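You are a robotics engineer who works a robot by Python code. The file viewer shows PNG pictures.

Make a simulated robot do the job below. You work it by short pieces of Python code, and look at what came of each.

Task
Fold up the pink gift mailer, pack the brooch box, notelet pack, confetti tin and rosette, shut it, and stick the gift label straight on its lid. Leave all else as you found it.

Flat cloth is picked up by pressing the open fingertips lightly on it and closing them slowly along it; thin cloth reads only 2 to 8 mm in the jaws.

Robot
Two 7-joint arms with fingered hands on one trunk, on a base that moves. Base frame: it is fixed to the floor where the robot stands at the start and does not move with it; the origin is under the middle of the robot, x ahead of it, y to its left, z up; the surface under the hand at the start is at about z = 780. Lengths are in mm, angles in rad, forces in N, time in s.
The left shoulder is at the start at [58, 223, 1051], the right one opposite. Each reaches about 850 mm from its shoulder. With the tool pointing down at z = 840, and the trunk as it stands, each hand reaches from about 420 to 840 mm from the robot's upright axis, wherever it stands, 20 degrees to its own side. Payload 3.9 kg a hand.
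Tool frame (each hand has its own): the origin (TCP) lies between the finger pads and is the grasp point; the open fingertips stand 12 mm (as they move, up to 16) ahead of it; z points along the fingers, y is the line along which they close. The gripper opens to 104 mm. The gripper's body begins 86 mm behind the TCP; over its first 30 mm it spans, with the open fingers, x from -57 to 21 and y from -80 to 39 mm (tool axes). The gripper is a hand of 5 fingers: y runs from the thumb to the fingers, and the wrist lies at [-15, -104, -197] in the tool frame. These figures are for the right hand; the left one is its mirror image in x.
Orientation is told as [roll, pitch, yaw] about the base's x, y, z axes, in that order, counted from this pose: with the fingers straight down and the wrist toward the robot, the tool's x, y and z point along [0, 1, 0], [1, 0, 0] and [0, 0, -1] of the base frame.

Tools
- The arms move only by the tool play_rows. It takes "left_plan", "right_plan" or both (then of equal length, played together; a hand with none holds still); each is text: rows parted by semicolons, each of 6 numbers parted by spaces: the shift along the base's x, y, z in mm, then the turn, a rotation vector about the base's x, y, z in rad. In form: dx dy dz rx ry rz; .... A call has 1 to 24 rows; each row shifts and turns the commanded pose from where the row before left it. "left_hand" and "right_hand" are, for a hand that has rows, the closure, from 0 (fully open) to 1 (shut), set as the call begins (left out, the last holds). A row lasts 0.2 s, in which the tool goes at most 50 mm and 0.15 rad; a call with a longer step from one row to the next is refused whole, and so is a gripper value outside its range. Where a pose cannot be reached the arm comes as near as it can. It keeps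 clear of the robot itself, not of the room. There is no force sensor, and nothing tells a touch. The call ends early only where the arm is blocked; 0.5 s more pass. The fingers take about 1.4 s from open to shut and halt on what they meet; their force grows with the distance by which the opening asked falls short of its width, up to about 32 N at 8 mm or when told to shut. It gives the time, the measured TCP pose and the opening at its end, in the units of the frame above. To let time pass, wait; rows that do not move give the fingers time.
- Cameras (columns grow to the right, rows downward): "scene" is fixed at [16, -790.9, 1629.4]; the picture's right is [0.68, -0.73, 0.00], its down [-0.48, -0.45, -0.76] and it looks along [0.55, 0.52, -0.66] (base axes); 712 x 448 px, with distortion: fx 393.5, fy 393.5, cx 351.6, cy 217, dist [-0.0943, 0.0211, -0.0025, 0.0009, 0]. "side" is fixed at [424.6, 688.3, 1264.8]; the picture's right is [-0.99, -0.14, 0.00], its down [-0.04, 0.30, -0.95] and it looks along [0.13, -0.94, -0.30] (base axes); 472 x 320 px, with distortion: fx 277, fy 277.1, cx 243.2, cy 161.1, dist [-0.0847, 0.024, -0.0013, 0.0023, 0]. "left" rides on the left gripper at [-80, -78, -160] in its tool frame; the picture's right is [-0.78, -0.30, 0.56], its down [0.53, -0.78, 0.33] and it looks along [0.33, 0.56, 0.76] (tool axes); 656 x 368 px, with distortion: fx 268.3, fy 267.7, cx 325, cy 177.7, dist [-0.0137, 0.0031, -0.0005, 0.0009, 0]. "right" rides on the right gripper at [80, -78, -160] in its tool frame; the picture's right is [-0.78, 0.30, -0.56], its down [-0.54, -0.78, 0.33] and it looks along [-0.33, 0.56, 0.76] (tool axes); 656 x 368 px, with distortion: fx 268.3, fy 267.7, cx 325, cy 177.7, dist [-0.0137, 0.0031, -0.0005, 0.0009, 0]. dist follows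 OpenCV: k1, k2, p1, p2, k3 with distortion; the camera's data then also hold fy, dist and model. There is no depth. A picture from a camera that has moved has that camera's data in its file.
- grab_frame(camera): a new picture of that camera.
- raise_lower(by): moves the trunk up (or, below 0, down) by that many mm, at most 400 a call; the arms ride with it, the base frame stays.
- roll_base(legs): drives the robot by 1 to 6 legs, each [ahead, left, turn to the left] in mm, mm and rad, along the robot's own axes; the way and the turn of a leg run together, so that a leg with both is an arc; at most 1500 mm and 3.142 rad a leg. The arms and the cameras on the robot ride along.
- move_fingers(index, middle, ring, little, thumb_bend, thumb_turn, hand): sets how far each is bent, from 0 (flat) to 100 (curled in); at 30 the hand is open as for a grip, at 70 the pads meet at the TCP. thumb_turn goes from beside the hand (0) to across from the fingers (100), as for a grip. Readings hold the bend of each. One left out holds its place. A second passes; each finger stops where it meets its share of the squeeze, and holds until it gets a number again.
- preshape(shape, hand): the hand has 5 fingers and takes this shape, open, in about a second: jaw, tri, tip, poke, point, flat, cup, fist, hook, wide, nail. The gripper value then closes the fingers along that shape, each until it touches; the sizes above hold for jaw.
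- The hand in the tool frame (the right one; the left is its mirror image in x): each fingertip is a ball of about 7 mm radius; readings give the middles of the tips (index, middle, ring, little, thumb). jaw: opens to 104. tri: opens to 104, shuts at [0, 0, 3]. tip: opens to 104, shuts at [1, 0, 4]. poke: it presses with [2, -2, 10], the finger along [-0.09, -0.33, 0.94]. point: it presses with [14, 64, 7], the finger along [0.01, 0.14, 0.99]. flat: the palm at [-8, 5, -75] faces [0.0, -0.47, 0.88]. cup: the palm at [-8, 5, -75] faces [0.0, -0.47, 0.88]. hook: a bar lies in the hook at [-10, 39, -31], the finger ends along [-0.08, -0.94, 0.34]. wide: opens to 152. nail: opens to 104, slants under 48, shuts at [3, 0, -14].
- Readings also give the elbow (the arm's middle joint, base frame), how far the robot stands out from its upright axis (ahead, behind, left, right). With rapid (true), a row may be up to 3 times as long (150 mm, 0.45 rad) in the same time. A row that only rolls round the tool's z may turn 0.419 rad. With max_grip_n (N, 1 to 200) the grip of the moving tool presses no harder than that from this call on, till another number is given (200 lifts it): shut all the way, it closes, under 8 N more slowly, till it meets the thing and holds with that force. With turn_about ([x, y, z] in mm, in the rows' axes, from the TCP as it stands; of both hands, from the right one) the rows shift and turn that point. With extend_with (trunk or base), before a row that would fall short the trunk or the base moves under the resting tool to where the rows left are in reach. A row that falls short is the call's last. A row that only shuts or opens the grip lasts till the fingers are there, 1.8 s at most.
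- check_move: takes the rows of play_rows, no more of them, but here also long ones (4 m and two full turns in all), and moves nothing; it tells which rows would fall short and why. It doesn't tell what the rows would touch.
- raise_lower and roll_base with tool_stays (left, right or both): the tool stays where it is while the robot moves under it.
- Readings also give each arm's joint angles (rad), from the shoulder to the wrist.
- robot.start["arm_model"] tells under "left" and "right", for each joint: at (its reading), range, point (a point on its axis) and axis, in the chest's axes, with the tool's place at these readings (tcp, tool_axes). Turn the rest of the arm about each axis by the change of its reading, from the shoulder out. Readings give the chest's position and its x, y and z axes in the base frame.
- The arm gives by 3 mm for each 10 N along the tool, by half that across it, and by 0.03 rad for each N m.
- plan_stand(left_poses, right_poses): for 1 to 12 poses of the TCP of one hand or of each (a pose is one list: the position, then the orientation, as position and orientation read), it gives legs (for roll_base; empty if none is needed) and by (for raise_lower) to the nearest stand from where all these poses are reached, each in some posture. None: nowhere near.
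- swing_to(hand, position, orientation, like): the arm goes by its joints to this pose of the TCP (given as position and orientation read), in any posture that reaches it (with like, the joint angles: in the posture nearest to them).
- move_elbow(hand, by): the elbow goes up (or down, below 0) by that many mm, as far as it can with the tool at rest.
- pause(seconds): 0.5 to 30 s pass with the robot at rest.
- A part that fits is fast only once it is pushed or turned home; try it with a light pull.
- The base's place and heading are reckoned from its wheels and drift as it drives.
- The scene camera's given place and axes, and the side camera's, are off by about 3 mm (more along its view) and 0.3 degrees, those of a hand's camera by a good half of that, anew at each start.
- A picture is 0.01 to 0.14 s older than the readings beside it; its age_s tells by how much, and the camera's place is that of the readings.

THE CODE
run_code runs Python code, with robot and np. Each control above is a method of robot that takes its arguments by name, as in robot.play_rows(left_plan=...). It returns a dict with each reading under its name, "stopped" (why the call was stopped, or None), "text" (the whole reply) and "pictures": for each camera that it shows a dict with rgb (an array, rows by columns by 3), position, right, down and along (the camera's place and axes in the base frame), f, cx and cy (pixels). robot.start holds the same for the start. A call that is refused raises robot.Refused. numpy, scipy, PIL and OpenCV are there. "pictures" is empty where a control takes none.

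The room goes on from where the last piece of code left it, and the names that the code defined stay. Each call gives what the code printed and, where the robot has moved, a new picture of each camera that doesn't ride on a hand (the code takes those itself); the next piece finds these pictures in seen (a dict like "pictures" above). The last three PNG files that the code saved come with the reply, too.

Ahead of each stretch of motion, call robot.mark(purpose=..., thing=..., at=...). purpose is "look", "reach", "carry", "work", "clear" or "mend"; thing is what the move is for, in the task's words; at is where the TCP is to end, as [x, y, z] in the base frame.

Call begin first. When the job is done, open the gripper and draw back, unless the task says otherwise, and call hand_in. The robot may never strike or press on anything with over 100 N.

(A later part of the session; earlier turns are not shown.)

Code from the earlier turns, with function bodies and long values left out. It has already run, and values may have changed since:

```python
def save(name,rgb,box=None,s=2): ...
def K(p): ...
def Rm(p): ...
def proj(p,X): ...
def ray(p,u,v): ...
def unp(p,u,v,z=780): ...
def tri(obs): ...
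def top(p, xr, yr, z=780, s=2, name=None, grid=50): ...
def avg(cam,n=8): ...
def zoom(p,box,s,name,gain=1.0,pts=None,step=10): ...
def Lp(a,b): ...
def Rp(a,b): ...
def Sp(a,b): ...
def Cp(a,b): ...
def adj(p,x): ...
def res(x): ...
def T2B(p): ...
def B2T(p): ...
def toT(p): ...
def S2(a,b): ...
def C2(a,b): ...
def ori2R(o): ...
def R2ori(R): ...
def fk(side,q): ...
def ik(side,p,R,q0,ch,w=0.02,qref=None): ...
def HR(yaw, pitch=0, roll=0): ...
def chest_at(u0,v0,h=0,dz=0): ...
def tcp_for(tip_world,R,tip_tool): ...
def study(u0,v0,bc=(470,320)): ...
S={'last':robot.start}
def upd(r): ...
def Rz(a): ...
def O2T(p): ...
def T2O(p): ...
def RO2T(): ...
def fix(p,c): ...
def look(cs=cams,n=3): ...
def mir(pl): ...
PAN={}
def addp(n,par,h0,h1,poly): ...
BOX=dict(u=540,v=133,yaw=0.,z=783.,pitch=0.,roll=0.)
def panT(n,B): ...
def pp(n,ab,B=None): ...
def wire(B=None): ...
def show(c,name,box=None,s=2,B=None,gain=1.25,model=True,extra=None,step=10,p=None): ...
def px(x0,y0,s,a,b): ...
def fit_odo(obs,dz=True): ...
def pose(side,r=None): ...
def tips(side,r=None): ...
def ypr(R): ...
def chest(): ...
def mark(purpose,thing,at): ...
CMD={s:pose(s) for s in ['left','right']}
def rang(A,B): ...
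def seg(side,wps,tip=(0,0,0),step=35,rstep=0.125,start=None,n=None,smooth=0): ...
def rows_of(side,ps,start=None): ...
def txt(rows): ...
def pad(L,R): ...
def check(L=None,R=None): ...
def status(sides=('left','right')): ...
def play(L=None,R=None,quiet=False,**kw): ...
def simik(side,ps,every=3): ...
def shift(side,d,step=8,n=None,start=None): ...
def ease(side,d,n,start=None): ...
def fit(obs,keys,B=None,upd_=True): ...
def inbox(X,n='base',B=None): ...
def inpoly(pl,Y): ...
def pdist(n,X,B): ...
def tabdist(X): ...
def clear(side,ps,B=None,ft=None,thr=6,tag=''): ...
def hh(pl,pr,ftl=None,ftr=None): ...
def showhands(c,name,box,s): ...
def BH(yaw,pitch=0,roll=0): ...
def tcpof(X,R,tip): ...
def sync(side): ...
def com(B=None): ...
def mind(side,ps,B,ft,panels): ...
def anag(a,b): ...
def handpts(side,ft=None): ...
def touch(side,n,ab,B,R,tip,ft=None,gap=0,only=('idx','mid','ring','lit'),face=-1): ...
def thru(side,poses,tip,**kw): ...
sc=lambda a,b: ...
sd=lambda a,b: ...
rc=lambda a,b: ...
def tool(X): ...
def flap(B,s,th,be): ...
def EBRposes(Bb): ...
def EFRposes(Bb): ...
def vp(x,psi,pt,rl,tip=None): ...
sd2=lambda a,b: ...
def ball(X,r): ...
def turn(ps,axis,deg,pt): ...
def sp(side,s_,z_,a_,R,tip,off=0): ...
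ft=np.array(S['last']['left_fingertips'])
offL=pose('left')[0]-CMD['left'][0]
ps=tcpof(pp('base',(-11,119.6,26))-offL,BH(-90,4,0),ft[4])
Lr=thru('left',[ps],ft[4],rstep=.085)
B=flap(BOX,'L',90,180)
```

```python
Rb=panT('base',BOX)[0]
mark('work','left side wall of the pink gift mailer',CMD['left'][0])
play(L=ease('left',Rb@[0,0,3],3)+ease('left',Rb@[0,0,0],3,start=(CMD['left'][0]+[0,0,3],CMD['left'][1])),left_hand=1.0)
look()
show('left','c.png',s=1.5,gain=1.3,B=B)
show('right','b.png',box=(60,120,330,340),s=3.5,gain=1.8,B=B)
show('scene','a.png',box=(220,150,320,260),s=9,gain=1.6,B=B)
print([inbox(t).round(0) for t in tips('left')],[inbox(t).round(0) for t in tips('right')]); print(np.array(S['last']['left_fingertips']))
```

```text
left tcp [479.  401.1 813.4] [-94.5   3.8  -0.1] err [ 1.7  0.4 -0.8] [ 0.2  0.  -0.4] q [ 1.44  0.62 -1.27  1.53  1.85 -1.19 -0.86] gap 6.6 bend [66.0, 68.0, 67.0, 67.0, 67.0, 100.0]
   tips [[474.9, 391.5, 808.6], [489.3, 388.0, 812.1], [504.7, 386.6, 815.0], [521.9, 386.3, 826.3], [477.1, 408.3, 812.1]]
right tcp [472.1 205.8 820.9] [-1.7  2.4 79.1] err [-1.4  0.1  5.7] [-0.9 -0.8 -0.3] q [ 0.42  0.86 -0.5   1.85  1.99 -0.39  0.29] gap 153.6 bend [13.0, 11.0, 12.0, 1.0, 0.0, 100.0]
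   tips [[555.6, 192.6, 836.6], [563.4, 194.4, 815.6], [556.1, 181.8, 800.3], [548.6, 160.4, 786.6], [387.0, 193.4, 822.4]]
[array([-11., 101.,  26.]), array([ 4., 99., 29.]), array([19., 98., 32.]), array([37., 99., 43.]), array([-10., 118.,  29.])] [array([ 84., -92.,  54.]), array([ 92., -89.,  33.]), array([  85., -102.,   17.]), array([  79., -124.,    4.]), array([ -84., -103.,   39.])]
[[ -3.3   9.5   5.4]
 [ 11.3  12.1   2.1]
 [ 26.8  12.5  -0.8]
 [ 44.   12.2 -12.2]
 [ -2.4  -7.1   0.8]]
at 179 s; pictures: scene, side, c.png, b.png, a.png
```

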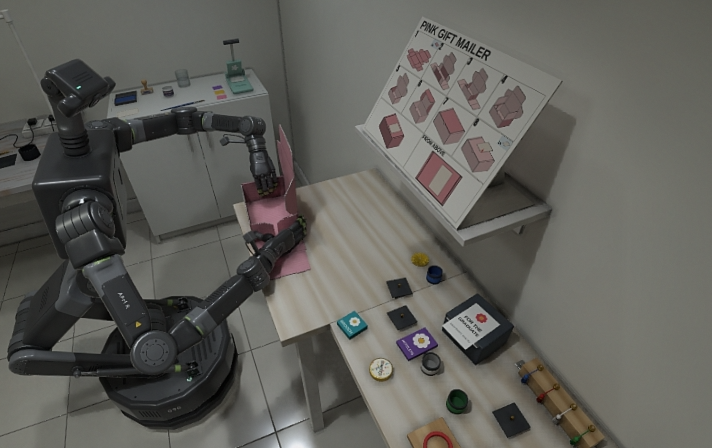

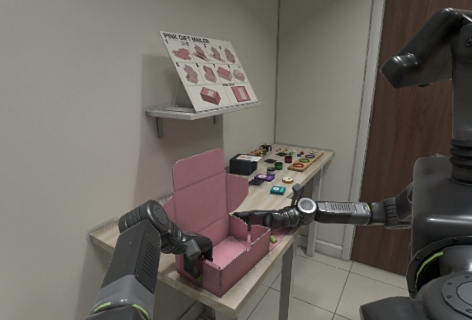

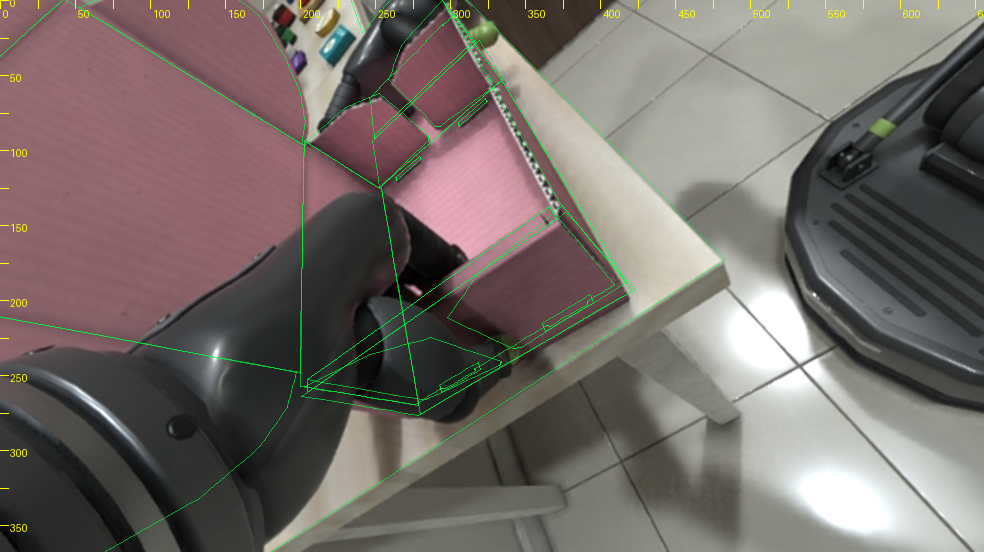

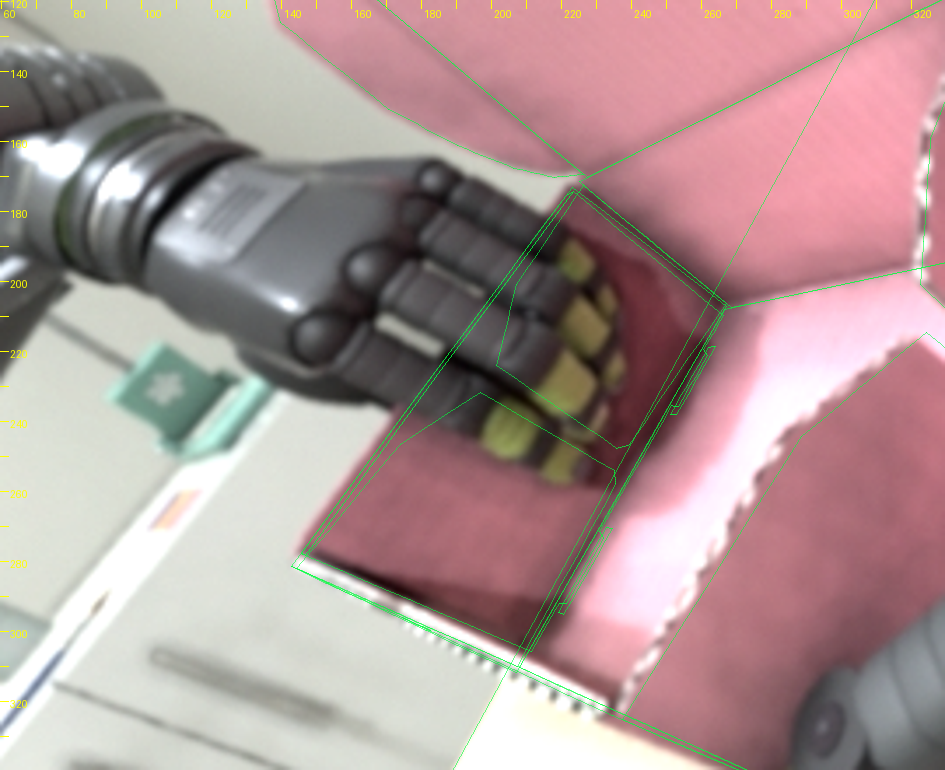

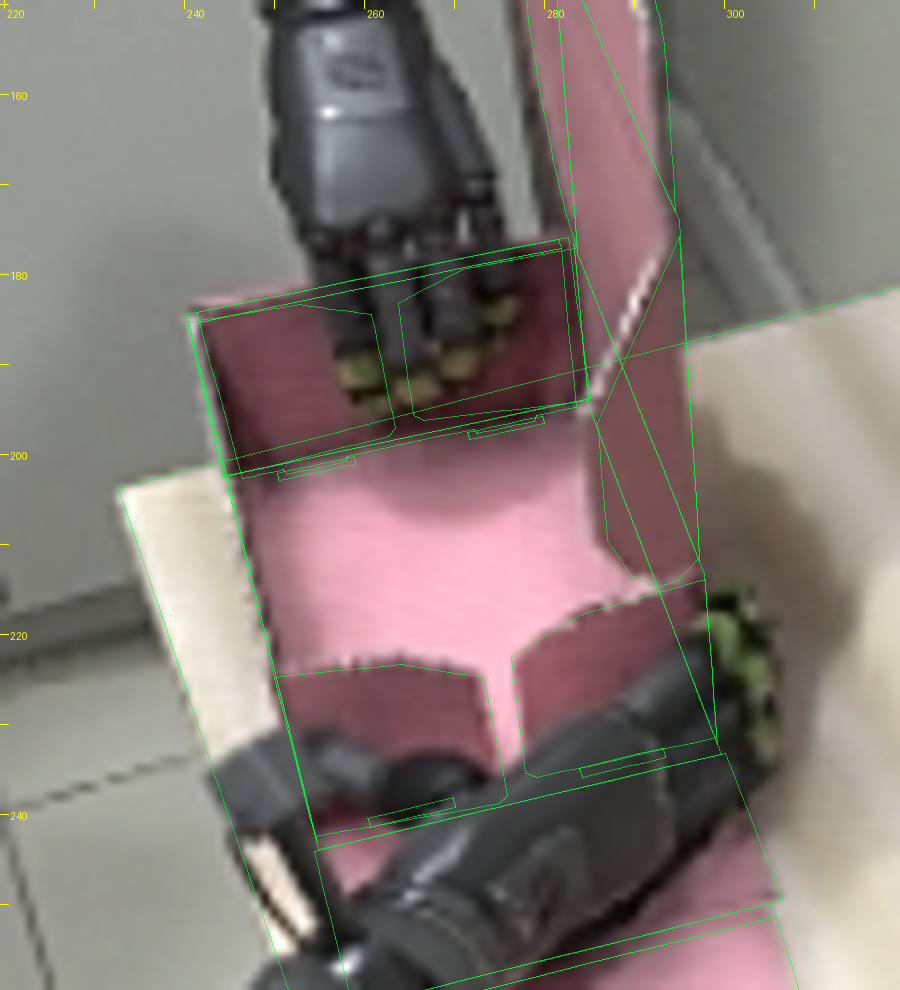

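```python
play(L=[CMD['left']]*2,left_hand=0.7)
look(n=4)
show('left','c.png',s=1.5,gain=1.3,B=B)
show('right','b.png',box=(60,120,330,340),s=3.5,gain=1.8,B=B)
show('scene','a.png',box=(220,150,320,260),s=9,gain=1.6,model=False)
print([inbox(t).round(0) for t in tips('left')],[inbox(t).round(0) for t in tips('right')])
```

```text
left tcp [479.5 400.8 813.7] [-93.9   4.   -0.2] err [ 2.2  0.1 -0.5] [0.1 0.2 0.2] q [ 1.44  0.62 -1.27  1.54  1.84 -1.18 -0.85] gap 45.3 bend [52.0, 52.0, 52.0, 52.0, 52.0, 100.0]
   tips [[471.7, 370.8, 812.4], [489.3, 370.1, 811.6], [504.2, 367.6, 815.9], [520.3, 365.4, 828.8], [480.5, 430.8, 808.4]]
right tcp [472.1 205.9 820.8] [-1.7  2.4 79.1] err [-1.5  0.2  5.6] [-0.9 -0.8 -0.3] q [ 0.42  0.86 -0.5   1.85  1.98 -0.39  0.29] gap 153.4 bend [13.0, 11.0, 12.0, 1.0, 0.0, 100.0]
   tips [[553.9, 192.3, 837.4], [563.4, 194.4, 815.5], [556.1, 181.9, 800.2], [548.6, 160.4, 786.5], [386.9, 193.5, 822.4]]
[array([-12.,  80.,  29.]), array([ 5., 81., 29.]), array([20., 79., 33.]), array([36., 78., 46.]), array([ -8., 141.,  25.])] [array([ 82., -92.,  54.]), array([ 92., -89.,  33.]), array([  85., -102.,   17.]), array([  79., -124.,    4.]), array([ -84., -103.,   39.])]
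at 181 s; pictures: scene, side, c.png, b.png, a.png
```

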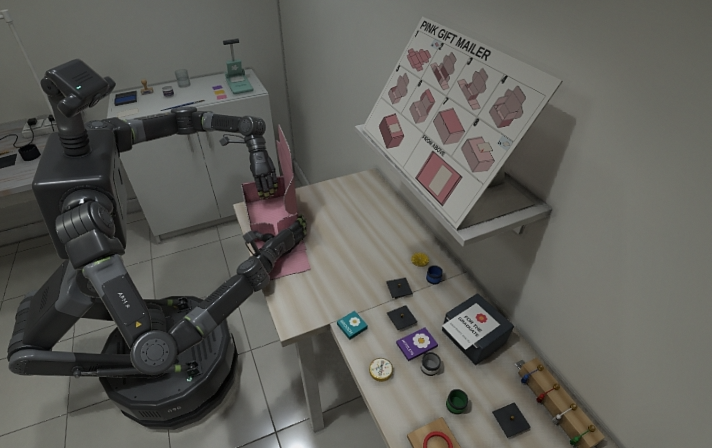

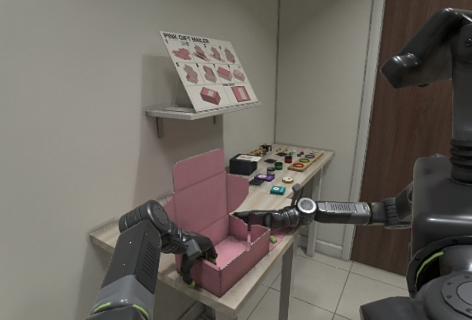

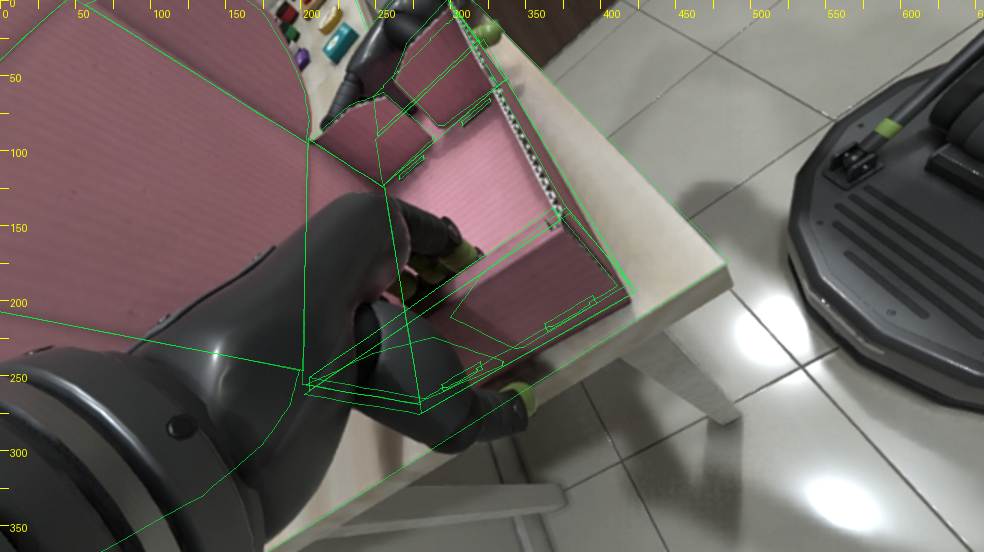

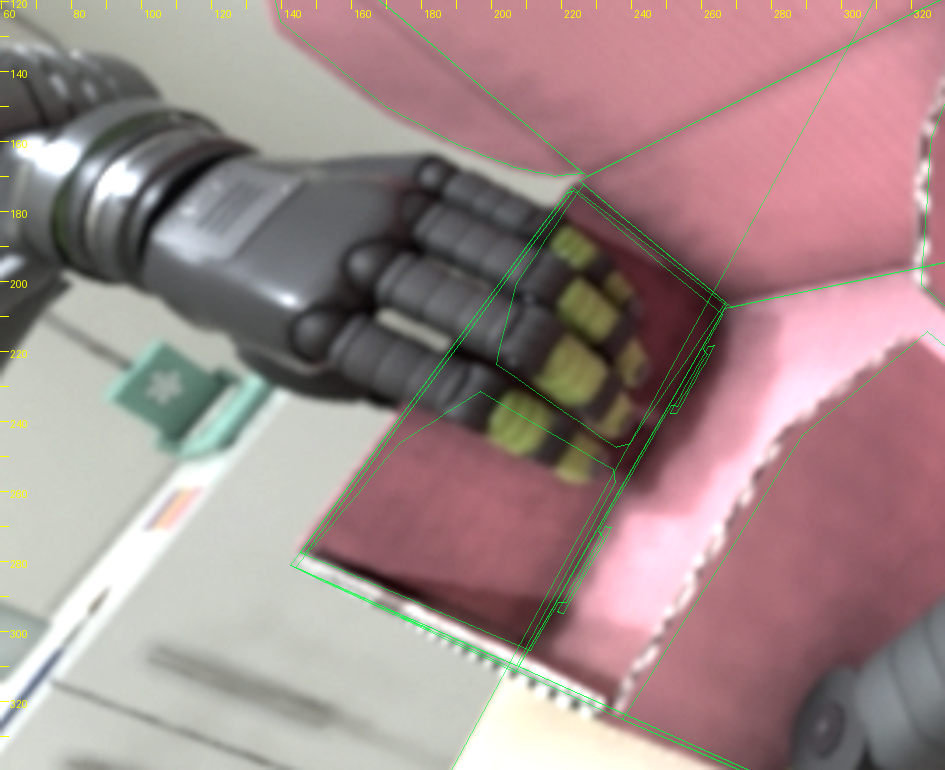

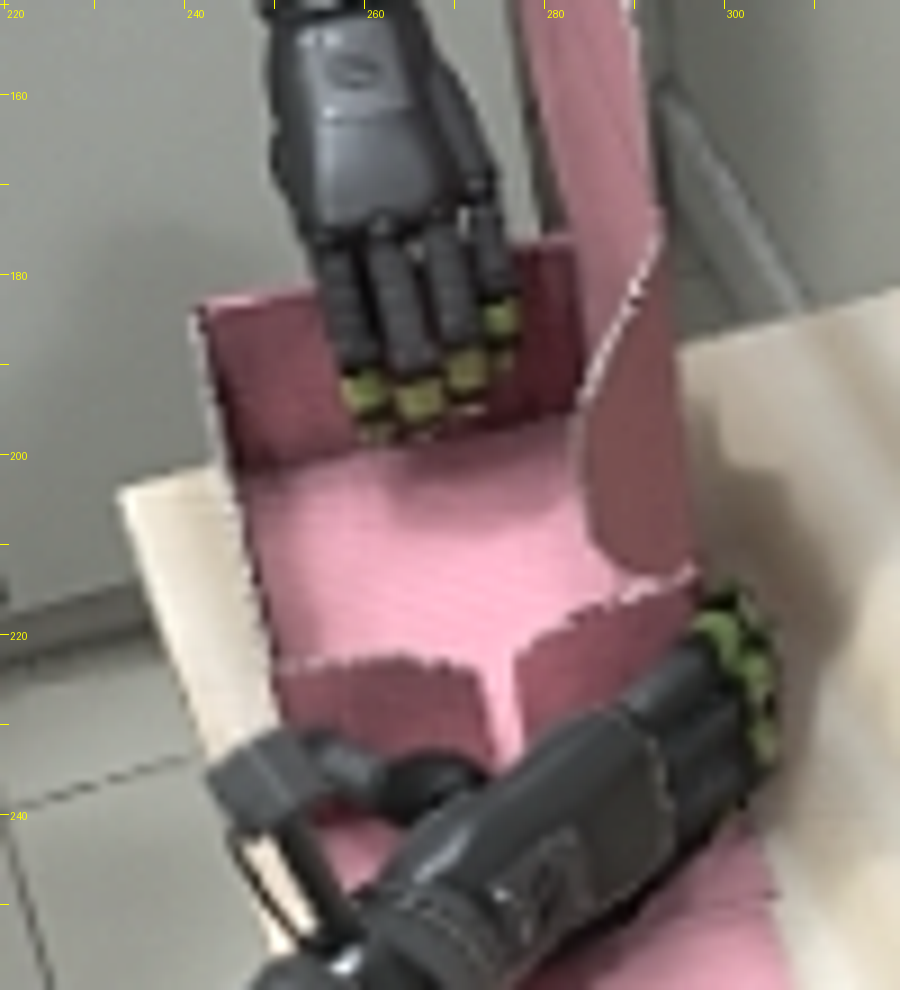

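```python
BOX.update(outL=88,spL=90,inL=90,earFL=90,earBL=90,back=89.5,front=88)
mark('reach','left side wall of the pink gift mailer',CMD['left'][0]+[0,0,22])
play(L=shift('left',[0,0,22],step=11),quiet=True)
VR=np.array(S['last']['right_fingertips']); tm=VR[1]; offR=np.array([-1.5,0,2])
kR=[(pp('base',x_)-offR,BH(ps_,2,rl)) for x_,ps_,rl in [((92,-104,46),3,79),((88,-136,52),4,77),((35,-141,66),6,76),((6,-143,100),8,76),((10,-143,134),8,76)]]
Rr_=seg('right',kR,tm,step=22,smooth=.4)
for p in Rr_: clear('right',(p[0]+offR,p[1]),dict(BOX,back=87),VR,thr=10,tag=str(inbox(p[0]+p[1]@tm).round(0)))
Lr=[CMD['left']]*4+ease('left',[0,0,-7],2)
Rr_=[CMD['right']]*5+Rr_
t=check(L=Lr,R=Rr_)
if 'every row is in reach' in t:
    mark('reach','right dust flap of the pink gift mailer',Rr_[-1][0])
    play(L=Lr,R=Rr_,left_hand=1.0)
look()
show('left','c.png',s=1.5,gain=1.3)
show('right','b.png',s=1.5,gain=1.3)
show('scene','a.png',box=(220,110,340,290),s=5.5,gain=1.6)
```

```text
[  93. -103.   41.] | front:thumbTIP 8o; back:idxTIP 0o; lid:idxTIP 9o; earFR:thumbTIP 8o; earBR:idxTIP 0o; outR:litP 3i; spR:litP 6i; inR:palm 8i; TABLE:litP 6
[  91. -122.   47.] | 
[  83. -136.   52.] | 
[  62. -138.   57.] | 
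[  42. -140.   63.] | 
[  27. -142.   76.] | 
[  13. -143.   92.] | 
[   9. -143.  111.] | 
[  11. -143.  132.] | 
every row is in reach
left fingertips at the last pose, as now bent (base frame): [[582.0, 162.0, 827.0], [597.0, 155.0, 827.0], [611.0, 147.0, 831.0], [625.0, 139.0, 844.0], [613.0, 215.0, 824.0]]
right fingertips at the last pose, as now bent (base frame): [[495.0, -46.0, 938.0], [503.0, -48.0, 916.0], [493.0, -59.0, 902.0], [478.0, -78.0, 890.0], [335.0, 3.0, 925.0]]
left tcp [478.2 398.8 834.9] [-94.5   4.    0.3] err [ 0.9 -1.9  5.7] [ 0.  -0.3 -0.3] q [ 1.49  0.62 -1.27  1.54  1.87 -1.2  -0.83] gap 2.8 bend [70.0, 69.0, 69.0, 70.0, 67.0, 100.0]
   tips [[469.9, 390.9, 832.8], [488.5, 390.0, 831.4], [504.5, 387.8, 836.3], [520.1, 388.3, 848.0], [478.4, 409.1, 832.5]]
right tcp [386.9 149.8 923.2] [ 3.6  2.1 75.7] err [-0.7  0.1  2.8] [-0.3 -0.1 -0.3] q [ 0.05  1.26 -0.04  2.16  2.28 -0.46  0.31] gap 154.7 bend [11.0, 11.0, 12.0, 1.0, 0.0, 100.0]
   tips [[471.6, 146.0, 939.5], [478.8, 146.2, 917.9], [472.6, 132.1, 903.4], [467.1, 109.4, 891.1], [303.2, 129.9, 926.1]]
at 187 s; pictures: scene, side, c.png, b.png, a.png
```

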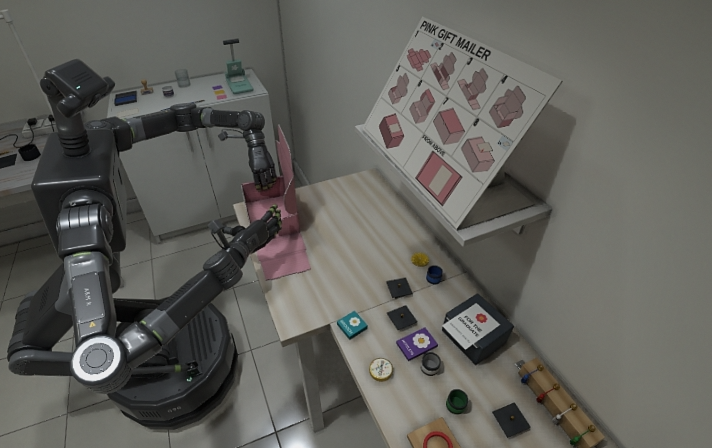

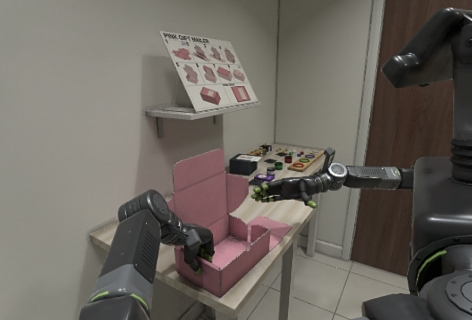

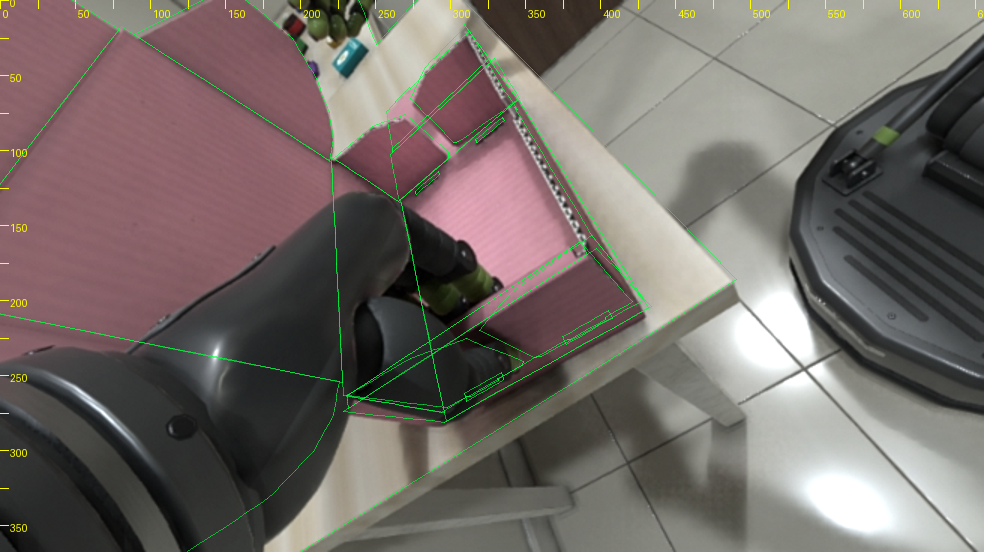

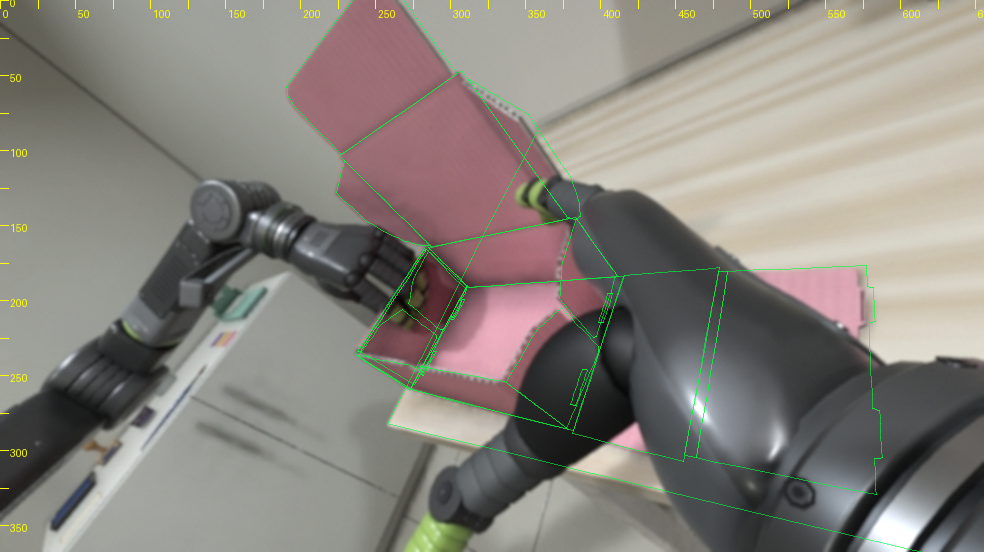

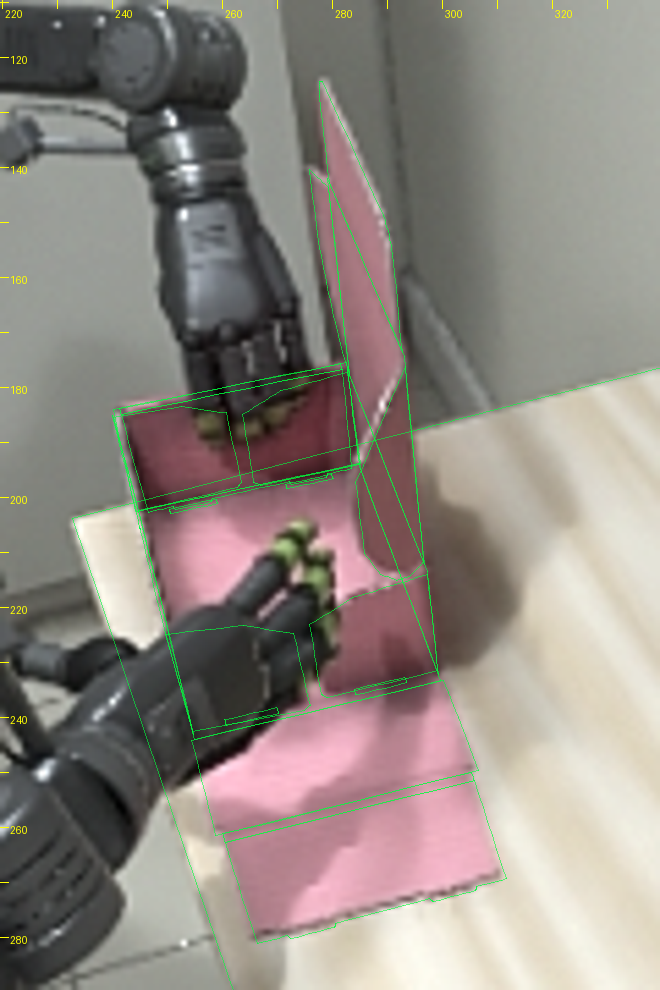

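```python
kR=[(pp('base',x_)-offR,BH(ps_,2,76)) for x_,ps_ in [((24,-136,137),8),((60,-142,137),7),((98,-149,133),6)]]
Rr_=seg('right',kR,tm,step=13,smooth=.5)
mark('work','right dust flap of the pink gift mailer',Rr_[-1][0])
play(R=Rr_)
look()
B=dict(BOX,lid=-22,dustR=-3)
show('left','c.png',s=1.5,gain=1.3,B=B)
show('side','b.png',box=(130,130,310,310),s=5.5,gain=1.5,B=B)
show('scene','a.png',box=(220,110,360,290),s=5.5,gain=1.6,B=B)
```

```text
left tcp [478.6 399.  834.6] [-94.3   4.    0.1] err [ 1.3 -1.7  5.4] [ 0.  -0.1 -0.2] q [ 1.48  0.62 -1.28  1.54  1.87 -1.19 -0.83] gap 2.7 bend [70.0, 69.0, 70.0, 71.0, 67.0, 100.0]
   tips [[471.8, 391.3, 830.7], [489.0, 390.2, 831.1], [505.6, 389.7, 836.6], [520.3, 390.5, 847.9], [478.8, 409.3, 832.2]]
right tcp [473.9 143.  921.5] [ 1.9  1.8 76.2] err [-1.2  2.4  2.1] [0.2 0.2 0. ] q [ 0.56  1.08 -0.4   1.87  2.13 -0.59  0.41] gap 154.7 bend [11.0, 9.0, 12.0, 1.0, 0.0, 100.0]
   tips [[558.5, 136.7, 937.4], [568.9, 136.3, 914.7], [559.0, 123.1, 901.2], [552.7, 100.6, 888.7], [389.7, 125.6, 924.6]]
at 190 s; pictures: scene, side, c.png, b.png, a.png
```

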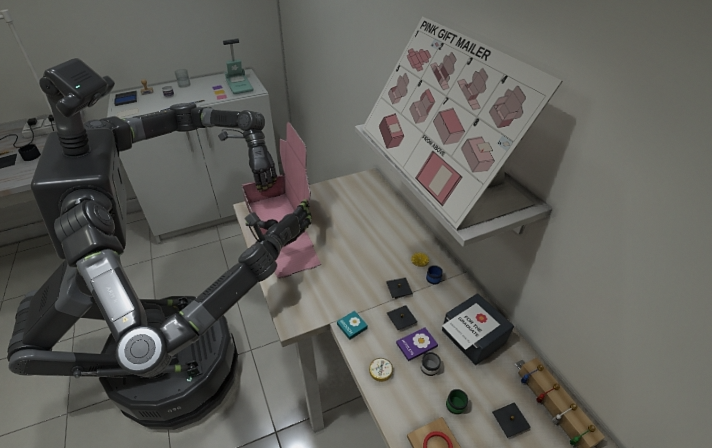

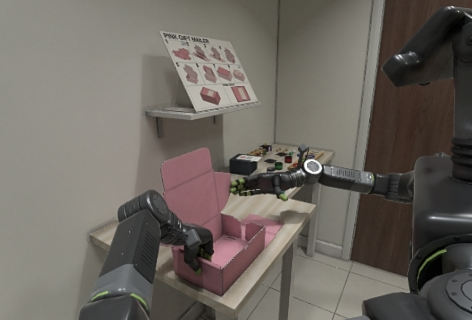

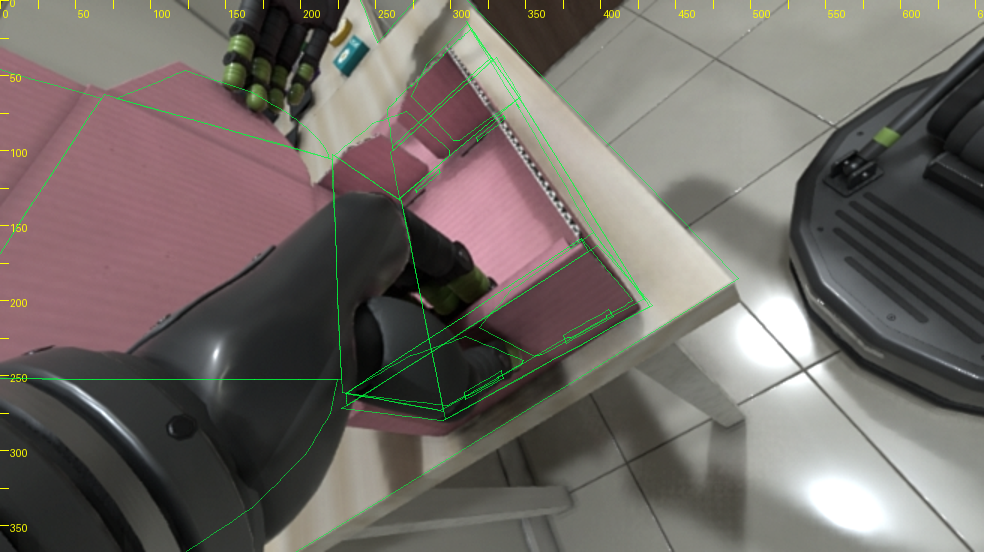

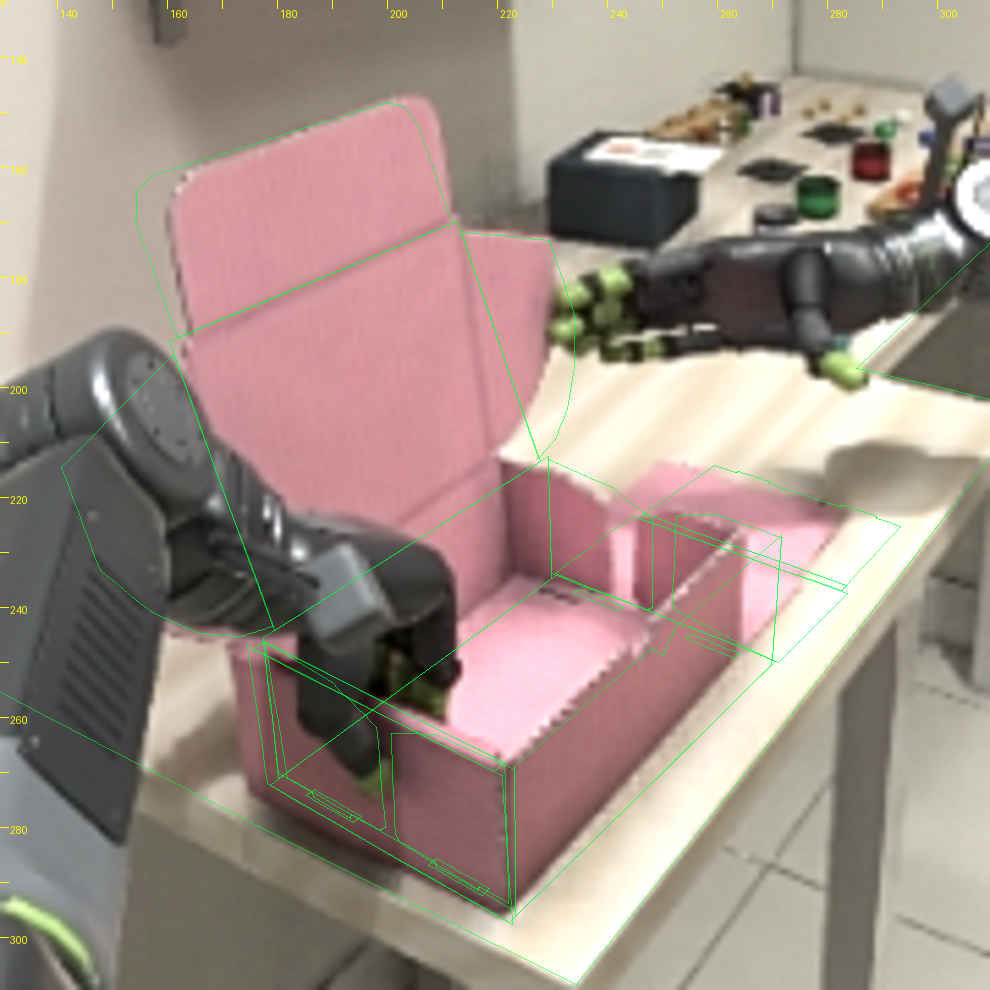

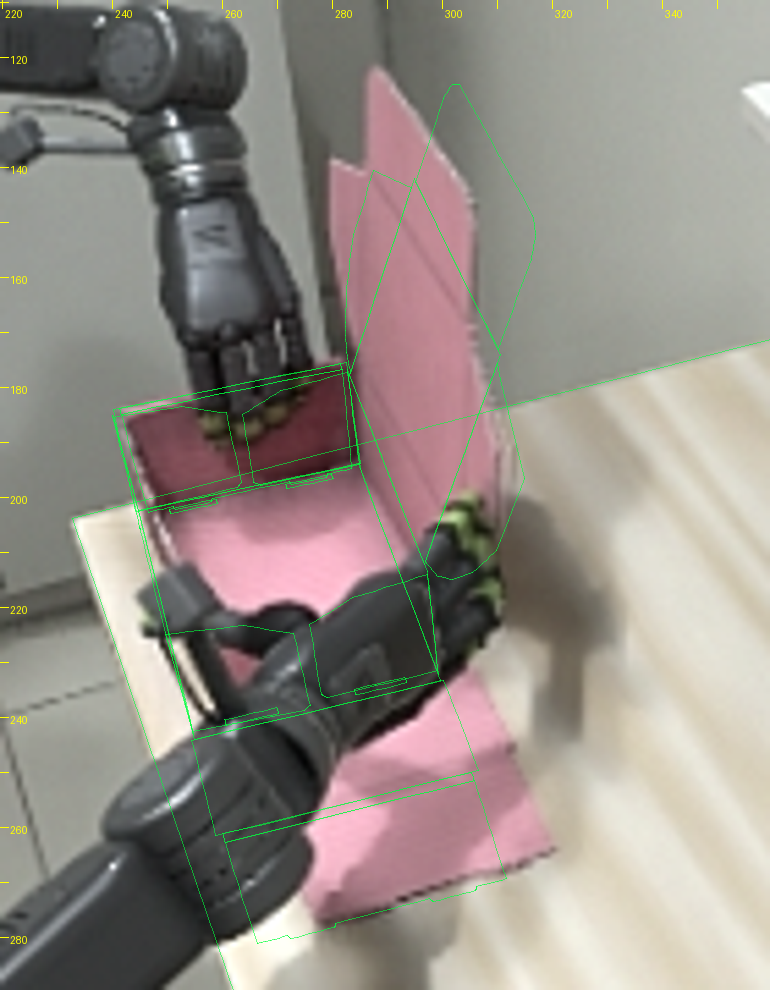

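```python
sc2=lambda a,b:px(220,110,5.5,a,b)
obs=[('scene',sc2(556,850),'inR',(66,-269)),('scene',sc2(319,926),'inR',(-66,-269)),('scene',sc2(515,747),'outR',(73,-187)),('scene',sc2(331,159),'dustL',(257,166)),('scene',sc2(368,170),'lid',(288,94)),('scene',sc2(473,326),'lid',(288,-94)),('scene',sc2(118,411),'front',(-149.5,106)),
('side',sd2(502,761),'front',(-149.5,105.5)),('side',sd2(510,910),'base',(-71.3,108)),('side',sd2(190,343),'lid',(288,94)),('side',sd2(452,222),'lid',(288,-94)),('side',sd2(498,456),'back',(149,-102)),('side',sd2(742,535),'front',(-149.5,-105.5)),('side',sd2(742,652),'base',(-71.3,-107)),('side',sd2(550,240),'dustR',(257,-166)),('side',sd2(658,461),'inR',(66,-269)),('side',sd2(246,785),'base',(72,109.5)),('side',sd2(604,497),'earBR',(131,-172.5)),('side',sd2(637,520),'earFR',(-132,-172.5)),
('left',rc(448,48),'front',(-149.5,-105.5)),('left',rc(312,183),'back',(149,-102)),('left',rc(180,62),'dustR',(257,-166)),('left',rc(92,86),'lid',(288,-94)),('left',rc(428,166),'earBR',(76,-171)),('left',rc(640,310),'base',(-73,109.5))]
BOX.update(yaw=1,u=487,back=85,lid=-5,dustR=18)
fit(obs,['u','v','yaw','front','back','lid','dustR','earBR','earFR'])
show('side','b.png',box=(130,130,310,310),s=5.5,gain=1.5)
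show('left','c.png',s=1.5,gain=1.3)
print([inbox(t).round(0) for t in tips('right')],[inbox(t,'dustR').round(0) for t in tips('right')[:3]])
def gapdust(B):
    P_=PAN['dustR']['poly']; E=np.vstack([np.linspace(P_[i],P_[i+1],6) for i in range(4)]); X=np.array([inbox(pp('dustR',(*e[:2],1.4),B),B=B) for e in E])
    r=np.hypot(X[:,1]+105,X[:,2]-80); hw=69-3*np.clip(r/75,0,1); g=np.where(r<80,X[:,0]-hw,99); return g.min().round(1)
for l_,d_,bk in [(-5,20,85),(-10,20,85),(-13,20,85),(-13,20,88),(-13,25,85),(-20,22,87)]: print(l_,d_,bk,gapdust(dict(BOX,lid=l_,dustR=d_,back=bk)))
```

```text
{'u': 491.6, 'v': 294.0, 'yaw': -0.2, 'front': 88.1, 'back': 84.4, 'lid': -1.2, 'dustR': 6.0, 'earBR': 86.6, 'earFR': 89.1} res [0.3, 0.1, -0.3, 0.1, 0.5, -0.0, 1.1, -0.2, 0.4, -0.8, -0.1, 0.5, 0.8, 0.4, 0.3, -0.2, -1.6, 0.7, -0.5, -0.3, 0.3, -1.0, -0.4, -0.6, 0.7, -2.1, -0.5, -0.3, -0.4, -1.2, 1.3, -0.4, -0.1, 1.1, 0.9, 0.4, -0.8, -1.2, -2.2, -3.6, -0.1, 0.5, -3.7, -0.8, -5.2, -1.5, 0.4, -0.0, 1.5, 0.1]
[array([  67., -157.,  154.]), array([  78., -157.,  132.]), array([  68., -171.,  118.]), array([  62., -193.,  106.]), array([-101., -169.,  142.])] [array([ 224., -159.,   14.]), array([ 203., -158.,    1.]), array([ 188., -172.,    8.])]
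-5 20 85 -1.9
-10 20 85 1.5
-13 20 85 2.6
-13 20 88 -2.5
-13 25 85 -0.5
-20 22 87 0.7
at 190 s; pictures: b.png, c.png
```

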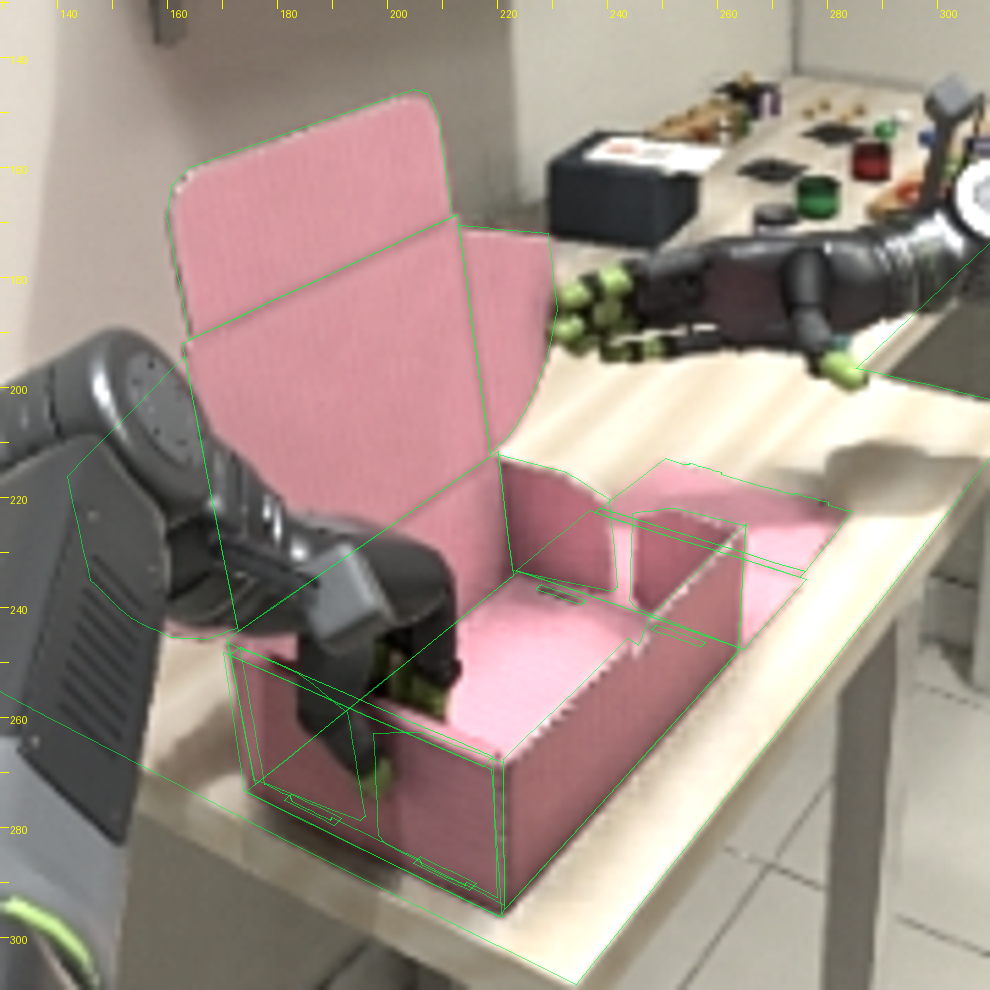

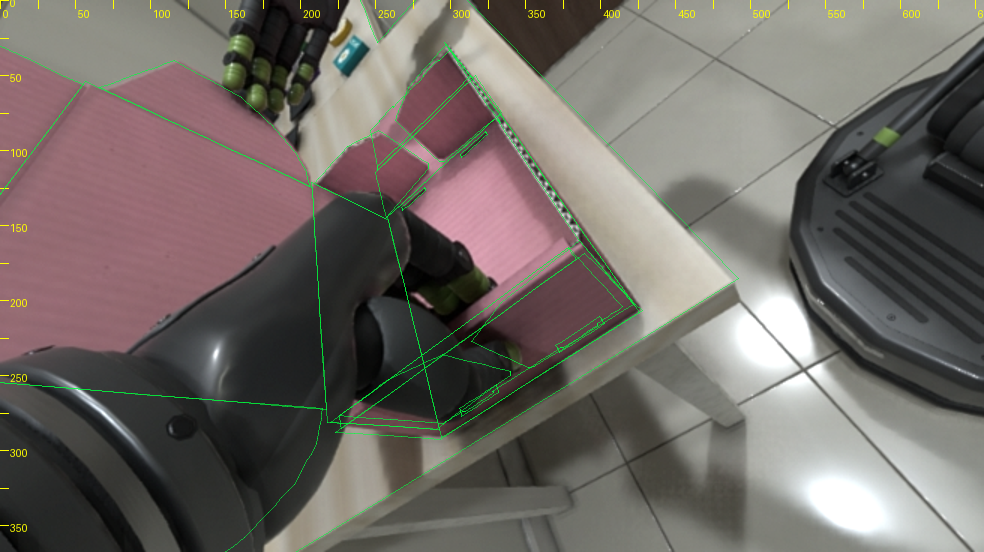

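```python
print(BOX); print(PAN); print(CMD)
status()
```

```text
{'u': 491.6, 'v': 294.0, 'yaw': -0.2, 'z': 783.0, 'pitch': 0, 'roll': 0, 'front': 88.1, 'back': 84.4, 'lid': -1.2, 'tuck': 0.0, 'earFL': 90, 'earBL': 90, 'dustL': 0, 'outL': 88, 'spL': 90, 'inL': 90, 'earFR': 89.1, 'earBR': 86.6, 'dustR': 6.0, 'outR': 0.0, 'spR': 0.0, 'inR': 0.0}
{'base': {'par': None, 'poly': array([[ -71.3, -109.5,    0. ],
       [ -71.3,  109.5,    0. ],
       [  71.3,  109.5,    0. ],
       [  71.3, -109.5,    0. ]])}, 'front': {'par': 'base', 'h0': array([-71.3,  -1. ,   0. ]), 'ax': array([0., 1., 0.]), 'poly': array([[ -71.3, -105.5,    0. ],
       [-149.5, -105.5,    0. ],
       [-149.5,  -10. ,    0. ],
       [-140. ,    0. ,    0. ],
       [-149.5,   10. ,    0. ],
       [-149.5,  105.5,    0. ],
       [ -71.3,  105.5,    0. ]])}, 'back': {'par': 'base', 'h0': array([71.3,  1. ,  0. ]), 'ax': array([ 0., -1.,  0.]), 'poly': array([[  71.3, -104. ,    0. ],
       [ 149. , -104. ,    0. ],
       [ 149. ,  104. ,    0. ],
       [  71.3,  104. ,    0. ]])}, 'lid': {'par': 'back', 'h0': array([149.,   1.,   0.]), 'ax': array([ 0., -1.,  0.]), 'poly': array([[149., -97.,   0.],
       [288., -97.,   0.],
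       [288.,  97.,   0.],
       [149.,  97.,   0.]])}, 'tuck': {'par': 'lid', 'h0': array([288.,   1.,   0.]), 'ax': array([ 0., -1.,  0.]), 'poly': array([[288. , -92.5,   0. ],
       [343. , -92.5,   0. ],
       [355. , -87. ,   0. ],
       [360. , -76. ,   0. ],
       [360. ,  76. ,   0. ],
       [355. ,  87. ,   0. ],
       [343. ,  92.5,   0. ],
       [288. ,  92.5,   0. ]])}, 'earFL': {'par': 'front', 'h0': array([ -1. , 105.5,   0. ]), 'ax': array([1., 0., 0.]), 'poly': array([[ -74. ,  105.5,    0. ],
       [ -74. ,  169. ,    0. ],
       [ -77. ,  172.5,    0. ],
       [-132. ,  172.5,    0. ],
       [-144. ,  147. ,    0. ],
       [-148. ,  105.5,    0. ]])}, 'earBL': {'par': 'back', 'h0': array([ -1., 104.,   0.]), 'ax': array([1., 0., 0.]), 'poly': array([[ 74.5, 104. ,   0. ],
       [ 74.5, 169. ,   0. ],
       [ 78. , 172.5,   0. ],
       [131. , 172.5,   0. ],
       [143. , 147. ,   0. ],
       [147. , 104. ,   0. ]])}, 'dustL': {'par': 'lid', 'h0': array([-1., 97.,  0.]), 'ax': array([1., 0., 0.]), 'poly': array([[151.,  97.,   0.],
       [155., 115.,   0.],
       [166., 133.,   0.],
       [185., 151.,   0.],
       [211., 166.,   0.],
       [257., 166.,   0.],
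       [282.,  97.,   0.]])}, 'outL': {'par': 'base', 'h0': array([ -1. , 109.5,   0. ]), 'ax': array([1., 0., 0.]), 'poly': array([[-73. , 109.5,   0. ],
       [-73. , 187. ,   0. ],
       [ 73. , 187. ,   0. ],
       [ 73. , 109.5,   0. ]])}, 'spL': {'par': 'outL', 'h0': array([ -1., 187.,   0.]), 'ax': array([1., 0., 0.]), 'poly': array([[-69. , 187. ,   0. ],
       [-69. , 193.5,   0. ],
       [ 69. , 193.5,   0. ],
       [ 69. , 187. ,   0. ]])}, 'inL': {'par': 'spL', 'h0': array([ -1. , 193.5,   0. ]), 'ax': array([1., 0., 0.]), 'poly': array([[-69. , 193.5,   0. ],
       [-66. , 269. ,   0. ],
       [-50. , 269. ,   0. ],
       [-49. , 271.5,   0. ],
       [-26. , 271.5,   0. ],
       [-25. , 269. ,   0. ],
       [ 25. , 269. ,   0. ],
       [ 26. , 271.5,   0. ],
       [ 49. , 271.5,   0. ],
       [ 50. , 269. ,   0. ],
       [ 66. , 269. ,   0. ],
       [ 69. , 193.5,   0. ]])}, 'earFR': {'par': 'front', 'h0': array([   1. , -105.5,    0. ]), 'ax': array([-1.,  0.,  0.]), 'poly': array([[ -74. , -105.5,    0. ],
       [ -74. , -169. ,    0. ],
       [ -77. , -172.5,    0. ],
       [-132. , -172.5,    0. ],
       [-144. , -147. ,    0. ],
       [-148. , -105.5,    0. ]])}, 'earBR': {'par': 'back', 'h0': array([   1., -104.,    0.]), 'ax': array([-1.,  0.,  0.]), 'poly': array([[  74.5, -104. ,    0. ],
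       [  74.5, -169. ,    0. ],
       [  78. , -172.5,    0. ],
       [ 131. , -172.5,    0. ],
       [ 143. , -147. ,    0. ],
       [ 147. , -104. ,    0. ]])}, 'dustR': {'par': 'lid', 'h0': array([  1., -97.,   0.]), 'ax': array([-1.,  0.,  0.]), 'poly': array([[ 151.,  -97.,    0.],
       [ 155., -115.,    0.],
       [ 166., -133.,    0.],
       [ 185., -151.,    0.],
       [ 211., -166.,    0.],
       [ 257., -166.,    0.],
       [ 282.,  -97.,    0.]])}, 'outR': {'par': 'base', 'h0': array([   1. , -109.5,    0. ]), 'ax': array([-1.,  0.,  0.]), 'poly': array([[ -73. , -109.5,    0. ],
       [ -73. , -187. ,    0. ],
       [  73. , -187. ,    0. ],
       [  73. , -109.5,    0. ]])}, 'spR': {'par': 'outR', 'h0': array([   1., -187.,    0.]), 'ax': array([-1.,  0.,  0.]), 'poly': array([[ -69. , -187. ,    0. ],
       [ -69. , -193.5,    0. ],
       [  69. , -193.5,    0. ],
       [  69. , -187. ,    0. ]])}, 'inR': {'par': 'spR', 'h0': array([   1. , -193.5,    0. ]), 'ax': array([-1.,  0.,  0.]), 'poly': array([[ -69. , -193.5,    0. ],
       [ -66. , -269. ,    0. ],
       [ -50. , -269. ,    0. ],
       [ -49. , -271.5,    0. ],
       [ -26. , -271.5,    0. ],
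       [ -25. , -269. ,    0. ],
       [  25. , -269. ,    0. ],
       [  26. , -271.5,    0. ],
       [  49. , -271.5,    0. ],
       [  50. , -269. ,    0. ],
       [  66. , -269. ,    0. ],
       [  69. , -193.5,    0. ]])}}
{'left': (array([477.29695848, 400.67622591, 829.19525859]), array([[ 9.97440783e-01, -7.13232802e-02, -4.98740960e-03],
       [-7.14974443e-02, -9.95011067e-01, -6.95779518e-02],
       [-4.33680869e-19,  6.97564737e-02, -9.97564050e-01]])), 'right': (array([475.09433791, 140.59370253, 919.42430101]), array([[-0.04186518,  0.99884138, -0.02373202],
       [ 0.24066616,  0.03313498,  0.9700422 ],
       [ 0.96970465,  0.0348995 , -0.24177452]]))}
left tcp [478.6 399.  834.6] [-94.3   4.    0.1] err [ 1.3 -1.7  5.4] [ 0.  -0.1 -0.2] q [ 1.48  0.62 -1.28  1.54  1.87 -1.19 -0.83] gap 2.7 bend [70.0, 69.0, 70.0, 71.0, 67.0, 100.0]
   tips [[471.8, 391.3, 830.7], [489.0, 390.2, 831.1], [505.6, 389.7, 836.6], [520.3, 390.5, 847.9], [478.8, 409.3, 832.2]]
right tcp [473.9 143.  921.5] [ 1.9  1.8 76.2] err [-1.2  2.4  2.1] [0.2 0.2 0. ] q [ 0.56  1.08 -0.4   1.87  2.13 -0.59  0.41] gap 154.7 bend [11.0, 9.0, 12.0, 1.0, 0.0, 100.0]
   tips [[558.5, 136.7, 937.4], [568.9, 136.3, 914.7], [559.0, 123.1, 901.2], [552.7, 100.6, 888.7], [389.7, 125.6, 924.6]]
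at 190 s; pictures: none, as the robot has not moved
```

```python
look()
show('scene','a.png',box=(220,110,400,260),s=5.5)
show('side','b.png',box=(130,100,330,260),s=5)
show('right','c.png',s=1.5)
```

```text
at 190 s; pictures: a.png, b.png, c.png
```

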